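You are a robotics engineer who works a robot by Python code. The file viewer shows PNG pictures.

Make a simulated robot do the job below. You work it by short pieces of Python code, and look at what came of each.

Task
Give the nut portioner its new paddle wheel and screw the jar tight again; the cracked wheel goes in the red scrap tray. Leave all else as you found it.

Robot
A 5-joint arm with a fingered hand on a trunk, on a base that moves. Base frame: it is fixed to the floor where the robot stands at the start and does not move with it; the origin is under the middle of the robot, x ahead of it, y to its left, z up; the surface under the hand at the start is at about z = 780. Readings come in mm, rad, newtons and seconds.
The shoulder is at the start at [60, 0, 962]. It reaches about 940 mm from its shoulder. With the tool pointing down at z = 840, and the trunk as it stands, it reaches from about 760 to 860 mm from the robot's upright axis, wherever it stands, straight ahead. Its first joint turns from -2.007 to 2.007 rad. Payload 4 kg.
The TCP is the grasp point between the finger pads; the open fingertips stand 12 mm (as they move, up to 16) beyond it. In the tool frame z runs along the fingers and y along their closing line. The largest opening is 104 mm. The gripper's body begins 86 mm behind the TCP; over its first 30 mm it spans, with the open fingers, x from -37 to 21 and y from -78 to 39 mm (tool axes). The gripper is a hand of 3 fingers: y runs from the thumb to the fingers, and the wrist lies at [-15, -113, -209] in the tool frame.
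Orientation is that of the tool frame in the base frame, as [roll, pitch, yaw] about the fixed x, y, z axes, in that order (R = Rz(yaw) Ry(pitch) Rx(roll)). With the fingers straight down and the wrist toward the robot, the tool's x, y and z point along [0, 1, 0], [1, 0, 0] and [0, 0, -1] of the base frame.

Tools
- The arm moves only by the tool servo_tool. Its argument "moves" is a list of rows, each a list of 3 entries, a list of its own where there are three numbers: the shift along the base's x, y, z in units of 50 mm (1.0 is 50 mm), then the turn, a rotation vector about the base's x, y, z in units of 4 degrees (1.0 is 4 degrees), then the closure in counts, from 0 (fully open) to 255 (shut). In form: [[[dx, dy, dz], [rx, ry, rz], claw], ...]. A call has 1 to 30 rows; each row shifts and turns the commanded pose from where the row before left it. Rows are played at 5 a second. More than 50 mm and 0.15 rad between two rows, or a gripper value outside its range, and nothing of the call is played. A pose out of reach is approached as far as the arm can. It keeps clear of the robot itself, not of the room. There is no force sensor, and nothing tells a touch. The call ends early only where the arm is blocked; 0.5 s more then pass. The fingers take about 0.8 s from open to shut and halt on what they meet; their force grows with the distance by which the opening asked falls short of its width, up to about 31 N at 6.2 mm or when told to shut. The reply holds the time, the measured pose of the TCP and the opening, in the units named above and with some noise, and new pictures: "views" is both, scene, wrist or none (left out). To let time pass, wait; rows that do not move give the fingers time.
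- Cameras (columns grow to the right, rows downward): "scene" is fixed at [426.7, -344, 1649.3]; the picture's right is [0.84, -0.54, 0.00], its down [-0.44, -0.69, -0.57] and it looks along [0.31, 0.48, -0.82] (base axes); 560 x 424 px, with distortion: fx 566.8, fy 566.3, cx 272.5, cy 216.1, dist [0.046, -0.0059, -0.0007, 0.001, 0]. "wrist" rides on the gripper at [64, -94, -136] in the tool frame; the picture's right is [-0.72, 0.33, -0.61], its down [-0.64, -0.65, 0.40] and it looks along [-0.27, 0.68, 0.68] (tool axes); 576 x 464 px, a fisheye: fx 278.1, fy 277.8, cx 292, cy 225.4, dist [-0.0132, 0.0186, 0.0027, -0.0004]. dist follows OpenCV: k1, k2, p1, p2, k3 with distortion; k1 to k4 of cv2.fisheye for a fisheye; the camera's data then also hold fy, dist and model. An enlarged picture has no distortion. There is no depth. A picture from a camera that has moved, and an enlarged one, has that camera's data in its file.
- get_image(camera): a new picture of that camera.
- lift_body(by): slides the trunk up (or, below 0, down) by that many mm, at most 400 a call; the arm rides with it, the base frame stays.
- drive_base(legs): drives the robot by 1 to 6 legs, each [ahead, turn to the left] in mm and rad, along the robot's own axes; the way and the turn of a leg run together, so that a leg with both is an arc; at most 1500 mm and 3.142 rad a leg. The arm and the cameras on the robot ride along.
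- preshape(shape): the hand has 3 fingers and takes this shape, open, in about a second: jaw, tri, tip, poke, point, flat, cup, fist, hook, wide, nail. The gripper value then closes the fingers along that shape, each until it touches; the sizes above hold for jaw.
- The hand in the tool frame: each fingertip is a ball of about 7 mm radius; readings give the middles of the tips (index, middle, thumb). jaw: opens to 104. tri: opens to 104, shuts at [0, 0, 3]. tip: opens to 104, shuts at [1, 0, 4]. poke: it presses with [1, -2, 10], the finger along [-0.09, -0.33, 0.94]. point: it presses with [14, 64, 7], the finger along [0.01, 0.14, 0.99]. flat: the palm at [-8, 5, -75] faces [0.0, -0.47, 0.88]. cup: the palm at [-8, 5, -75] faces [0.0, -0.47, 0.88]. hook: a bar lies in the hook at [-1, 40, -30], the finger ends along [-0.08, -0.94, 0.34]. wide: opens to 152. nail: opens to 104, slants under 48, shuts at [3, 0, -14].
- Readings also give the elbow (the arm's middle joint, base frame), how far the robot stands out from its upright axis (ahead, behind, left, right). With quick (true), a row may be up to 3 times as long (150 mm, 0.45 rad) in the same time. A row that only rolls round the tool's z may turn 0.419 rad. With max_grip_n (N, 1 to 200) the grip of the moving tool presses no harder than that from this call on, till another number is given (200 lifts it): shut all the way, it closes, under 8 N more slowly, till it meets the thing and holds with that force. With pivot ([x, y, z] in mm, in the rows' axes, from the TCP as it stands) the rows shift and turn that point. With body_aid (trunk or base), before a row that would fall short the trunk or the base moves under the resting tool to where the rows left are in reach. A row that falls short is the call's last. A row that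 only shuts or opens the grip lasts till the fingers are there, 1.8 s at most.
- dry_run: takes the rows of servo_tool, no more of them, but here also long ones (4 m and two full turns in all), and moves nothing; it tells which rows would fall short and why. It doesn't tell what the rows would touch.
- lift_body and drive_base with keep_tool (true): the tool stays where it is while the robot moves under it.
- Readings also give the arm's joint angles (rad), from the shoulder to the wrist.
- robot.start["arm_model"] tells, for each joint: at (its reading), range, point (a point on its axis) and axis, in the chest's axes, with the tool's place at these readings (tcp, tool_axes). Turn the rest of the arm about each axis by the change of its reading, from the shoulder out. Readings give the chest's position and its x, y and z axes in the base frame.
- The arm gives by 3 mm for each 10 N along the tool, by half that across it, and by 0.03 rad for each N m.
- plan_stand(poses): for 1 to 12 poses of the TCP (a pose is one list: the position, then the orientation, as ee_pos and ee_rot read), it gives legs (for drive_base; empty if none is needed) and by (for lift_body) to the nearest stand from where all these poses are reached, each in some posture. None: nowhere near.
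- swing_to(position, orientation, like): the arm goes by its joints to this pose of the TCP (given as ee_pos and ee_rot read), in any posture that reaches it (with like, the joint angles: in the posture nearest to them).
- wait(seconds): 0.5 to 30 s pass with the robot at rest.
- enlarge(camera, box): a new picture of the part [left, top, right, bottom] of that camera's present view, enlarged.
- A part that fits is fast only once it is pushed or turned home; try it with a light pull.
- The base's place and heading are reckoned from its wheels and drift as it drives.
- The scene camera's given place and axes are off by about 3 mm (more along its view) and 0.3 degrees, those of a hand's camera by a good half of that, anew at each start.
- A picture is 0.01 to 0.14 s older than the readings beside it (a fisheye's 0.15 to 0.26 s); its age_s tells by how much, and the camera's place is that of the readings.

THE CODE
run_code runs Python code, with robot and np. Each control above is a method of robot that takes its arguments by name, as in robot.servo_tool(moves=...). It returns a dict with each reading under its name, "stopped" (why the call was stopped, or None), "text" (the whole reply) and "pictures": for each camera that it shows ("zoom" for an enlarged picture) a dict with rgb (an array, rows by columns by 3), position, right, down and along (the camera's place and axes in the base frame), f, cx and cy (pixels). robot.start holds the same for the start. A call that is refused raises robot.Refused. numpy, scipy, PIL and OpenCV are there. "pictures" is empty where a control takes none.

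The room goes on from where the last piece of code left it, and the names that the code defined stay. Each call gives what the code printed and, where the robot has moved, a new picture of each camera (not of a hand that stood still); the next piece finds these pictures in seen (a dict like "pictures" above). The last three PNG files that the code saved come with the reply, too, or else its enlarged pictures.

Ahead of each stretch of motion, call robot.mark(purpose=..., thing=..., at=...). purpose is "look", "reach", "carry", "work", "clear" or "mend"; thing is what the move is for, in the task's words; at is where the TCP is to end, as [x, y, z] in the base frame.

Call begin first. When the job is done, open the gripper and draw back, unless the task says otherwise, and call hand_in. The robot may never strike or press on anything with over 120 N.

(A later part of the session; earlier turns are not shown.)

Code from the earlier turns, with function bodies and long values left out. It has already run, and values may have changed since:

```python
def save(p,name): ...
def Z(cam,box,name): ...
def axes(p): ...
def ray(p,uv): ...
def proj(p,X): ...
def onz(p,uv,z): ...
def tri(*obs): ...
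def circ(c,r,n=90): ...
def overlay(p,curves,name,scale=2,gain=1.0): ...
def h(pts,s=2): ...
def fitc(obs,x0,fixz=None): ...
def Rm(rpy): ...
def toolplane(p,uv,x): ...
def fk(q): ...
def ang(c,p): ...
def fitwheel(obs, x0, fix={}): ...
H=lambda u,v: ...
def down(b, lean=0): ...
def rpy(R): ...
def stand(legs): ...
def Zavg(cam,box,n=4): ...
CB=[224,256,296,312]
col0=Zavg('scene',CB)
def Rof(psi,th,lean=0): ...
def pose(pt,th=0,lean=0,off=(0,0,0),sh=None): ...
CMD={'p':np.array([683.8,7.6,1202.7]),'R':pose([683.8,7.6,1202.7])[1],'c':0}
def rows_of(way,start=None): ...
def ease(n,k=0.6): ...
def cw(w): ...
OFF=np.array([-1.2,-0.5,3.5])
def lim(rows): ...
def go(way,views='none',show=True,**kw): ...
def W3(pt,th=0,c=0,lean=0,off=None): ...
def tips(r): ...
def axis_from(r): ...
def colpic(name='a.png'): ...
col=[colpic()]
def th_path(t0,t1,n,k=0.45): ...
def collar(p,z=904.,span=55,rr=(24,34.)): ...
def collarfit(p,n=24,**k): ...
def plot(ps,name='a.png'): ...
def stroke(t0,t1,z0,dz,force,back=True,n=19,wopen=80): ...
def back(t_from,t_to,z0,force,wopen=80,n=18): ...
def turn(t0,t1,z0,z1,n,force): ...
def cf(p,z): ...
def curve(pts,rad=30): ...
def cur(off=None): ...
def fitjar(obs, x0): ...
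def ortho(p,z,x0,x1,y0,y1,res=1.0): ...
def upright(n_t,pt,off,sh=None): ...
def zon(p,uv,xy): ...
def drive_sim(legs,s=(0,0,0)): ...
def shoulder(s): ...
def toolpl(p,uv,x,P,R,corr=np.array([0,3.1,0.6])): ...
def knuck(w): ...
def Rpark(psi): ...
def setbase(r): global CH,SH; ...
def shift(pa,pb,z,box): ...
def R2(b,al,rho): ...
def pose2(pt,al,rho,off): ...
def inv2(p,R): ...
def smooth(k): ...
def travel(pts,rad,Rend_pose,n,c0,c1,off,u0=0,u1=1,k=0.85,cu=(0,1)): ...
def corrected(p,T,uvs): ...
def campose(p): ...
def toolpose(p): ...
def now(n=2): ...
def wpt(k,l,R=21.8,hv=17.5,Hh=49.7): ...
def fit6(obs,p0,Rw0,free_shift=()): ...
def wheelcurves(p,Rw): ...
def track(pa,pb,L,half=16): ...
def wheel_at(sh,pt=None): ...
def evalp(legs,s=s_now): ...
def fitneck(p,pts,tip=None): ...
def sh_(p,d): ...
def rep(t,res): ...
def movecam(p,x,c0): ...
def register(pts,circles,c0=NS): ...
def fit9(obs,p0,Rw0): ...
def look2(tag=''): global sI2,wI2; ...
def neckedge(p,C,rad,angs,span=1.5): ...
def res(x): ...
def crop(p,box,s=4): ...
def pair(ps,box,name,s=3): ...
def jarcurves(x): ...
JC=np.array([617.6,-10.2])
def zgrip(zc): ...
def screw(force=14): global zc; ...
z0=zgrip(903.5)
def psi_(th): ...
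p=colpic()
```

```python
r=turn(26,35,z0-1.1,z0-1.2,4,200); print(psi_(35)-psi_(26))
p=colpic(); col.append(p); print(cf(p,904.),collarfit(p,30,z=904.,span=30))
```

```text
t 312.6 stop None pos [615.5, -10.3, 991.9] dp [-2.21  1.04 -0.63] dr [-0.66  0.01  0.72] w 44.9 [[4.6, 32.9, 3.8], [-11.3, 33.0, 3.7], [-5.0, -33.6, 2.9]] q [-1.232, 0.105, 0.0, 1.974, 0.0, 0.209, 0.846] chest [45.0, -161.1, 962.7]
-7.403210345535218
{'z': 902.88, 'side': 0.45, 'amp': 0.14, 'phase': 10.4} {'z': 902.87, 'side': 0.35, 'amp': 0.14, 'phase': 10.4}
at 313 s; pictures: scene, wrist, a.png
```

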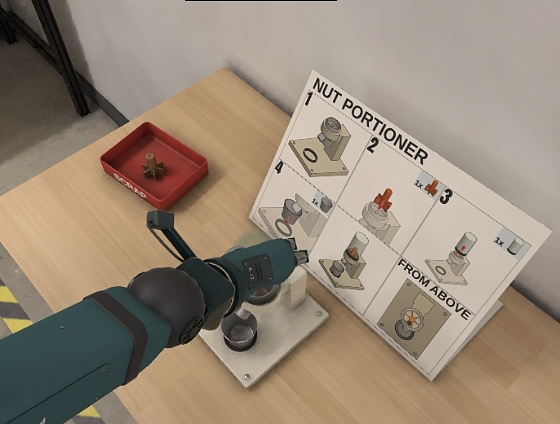

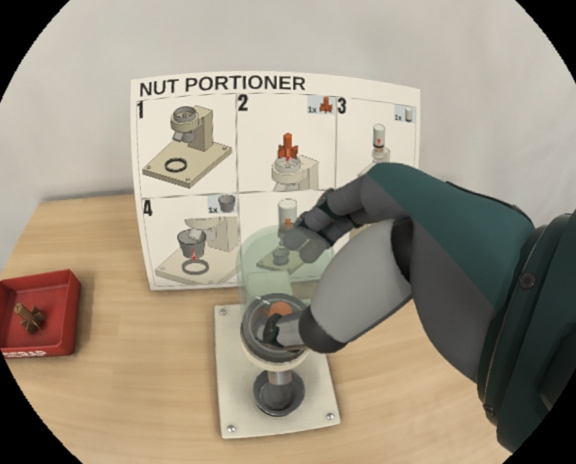

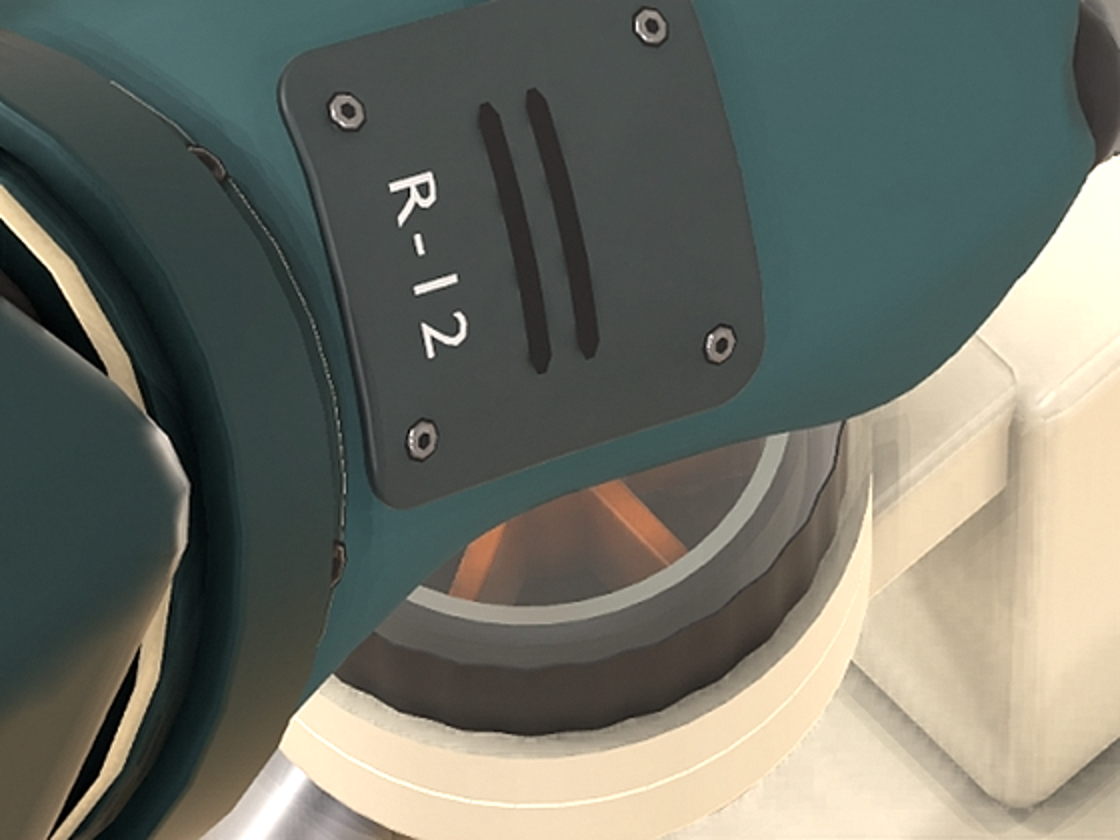

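```python
r=turn(35,41,z0-1.2,z0-1.2,3,200)
p=Zavg('scene',CB,2); print(collarfit(p,30,z=904.,span=25))
robot.mark(purpose='clear',thing='jar',at=[530,-45,1110])
go([(CMD['p'],CMD['R'],cw(90))])
st=cur(OFF); endp=np.array([525.,-50.,1105.])
way=travel([st+[-8,-3,60],endp],[35],pose(endp,20,0,OFF),9,cw(90),0,OFF,0.2,1.0)
r=go(way)
pF=Zavg('scene',CB,4); print('now',cf(pF,904.),'start',cf(col0,904.))
pair([col0,pF],(80,30,460,410),'a.png',s=2)
a=Z('scene',[90,110,220,220],'b.png'); b=Z('wrist',[120,220,400,464],'c.png')
```

```text
t 313.8 stop None pos [614.0, -10.0, 993.0] dp [-3.48  1.67  0.6 ] dr [-0.72  0.01  1.02] w 46.3 [[4.8, 34.1, 3.6], [-10.2, 35.3, 3.8], [-4.7, -33.2, 2.3]] q [-1.234, 0.086, 0.0, 2.039, 0.0, 0.098, 0.949] chest [46.1, -161.4, 961.5]
{'z': 902.89, 'side': 0.33, 'amp': 0.15, 'phase': 10.4}
t 315.0 stop None pos [616.4, -10.8, 992.3] dp [-1.08  0.87 -0.1 ] dr [-0.05  0.1   0.07] w 88.7 [[5.3, 51.9, 3.8], [-10.7, 52.4, 3.7], [0.2, -53.5, 3.0]] q [-1.225, 0.086, 0.0, 2.044, 0.0, 0.089, 0.965] chest [44.4, -161.0, 961.2]
L 164 [ 52.93 -55.3 ] [ 41.37 -31.16] (np.float64(26.678170281030432), np.float64(0.1133083057799277)) every row is in reach
fingertips at the last pose, as now bent (base frame): [[576.0, -53.0, 1106.0], [574.0, -68.0, 1100.0], [471.0, -42.0, 1105.0]]
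t 317.3 stop None pos [525.3, -51.7, 1108.9] dp [-0.18 -1.56  0.2 ] dr [-0.04  0.09 -0.01] w 101.2 [[5.5, 59.7, 2.9], [-11.0, 58.4, 4.3], [0.2, -59.2, 1.3]] q [-1.213, -0.183, 0.0, 1.862, 0.0, 0.742, 0.541] chest [44.4, -161.0, 961.2]
now {'z': 902.85, 'side': 0.38, 'amp': 0.14, 'phase': 10.5} start {'z': 902.96, 'side': 0.37, 'amp': 0.14, 'phase': 10.4}
at 317 s; pictures: scene, wrist, a.png, b.png, c.png
```

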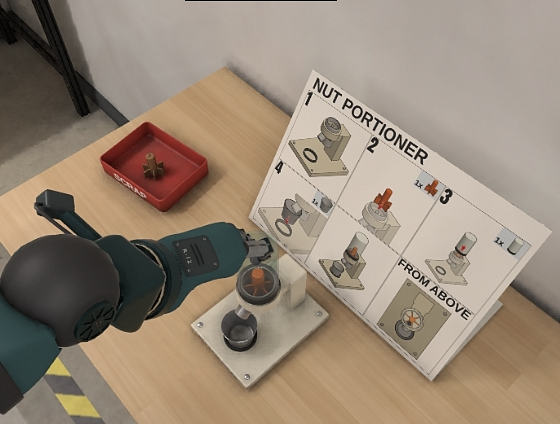

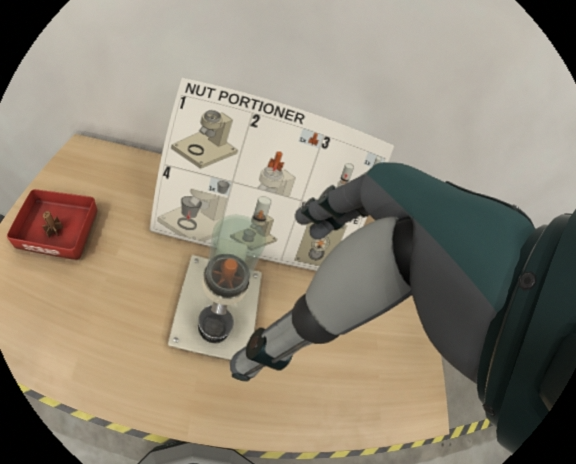

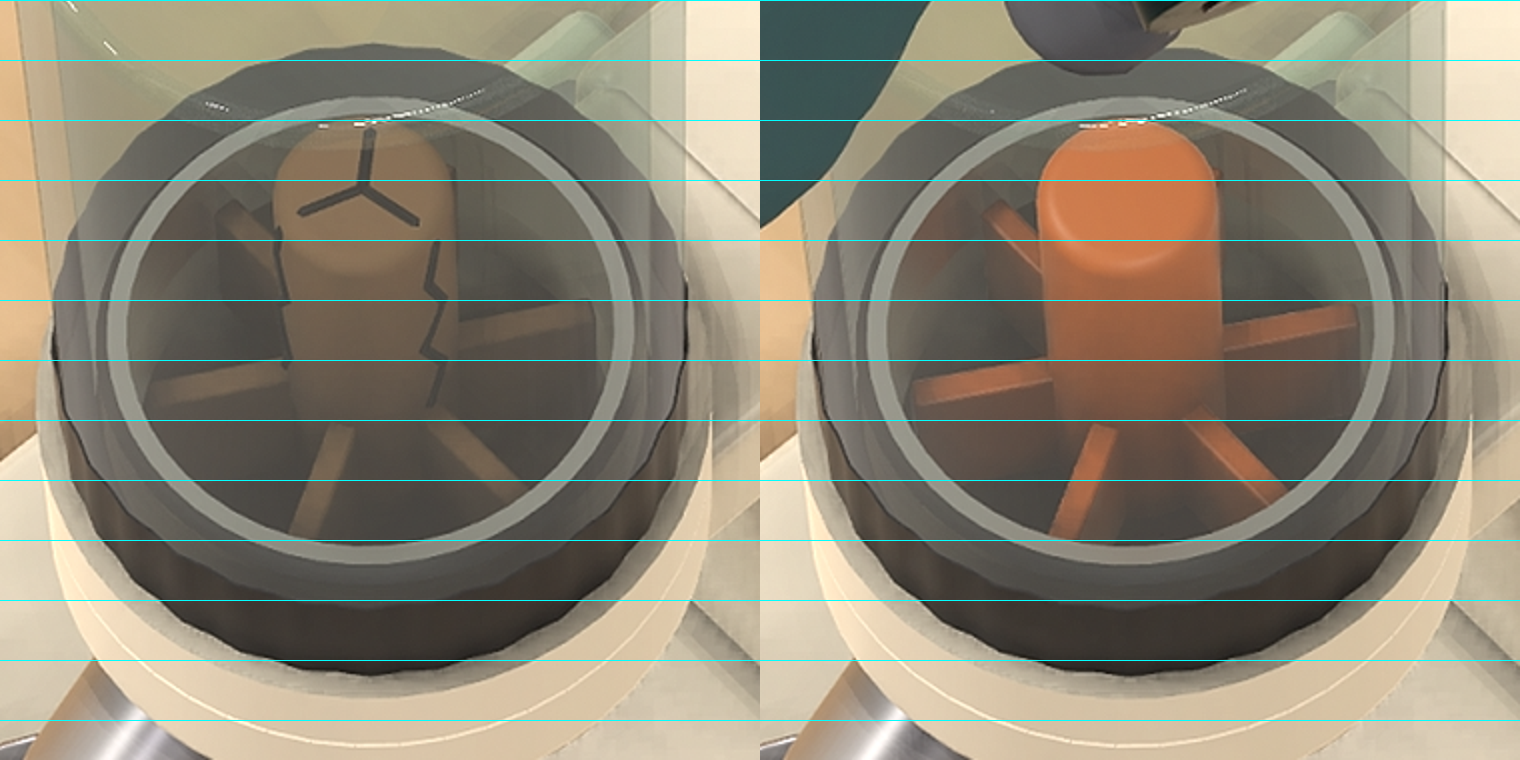

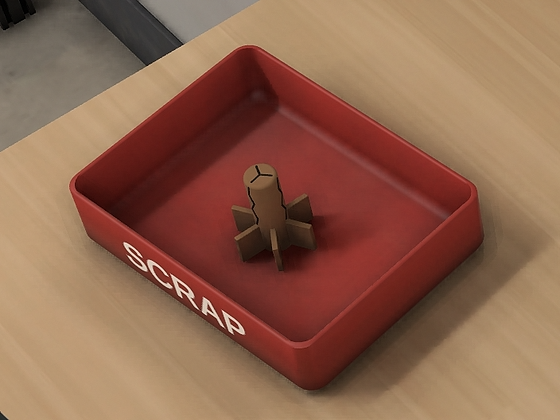

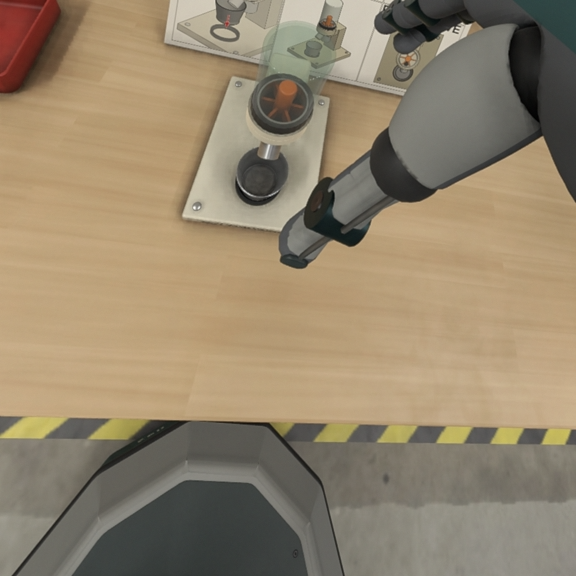

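Request:
hand_in()

```text
Handed in.
```

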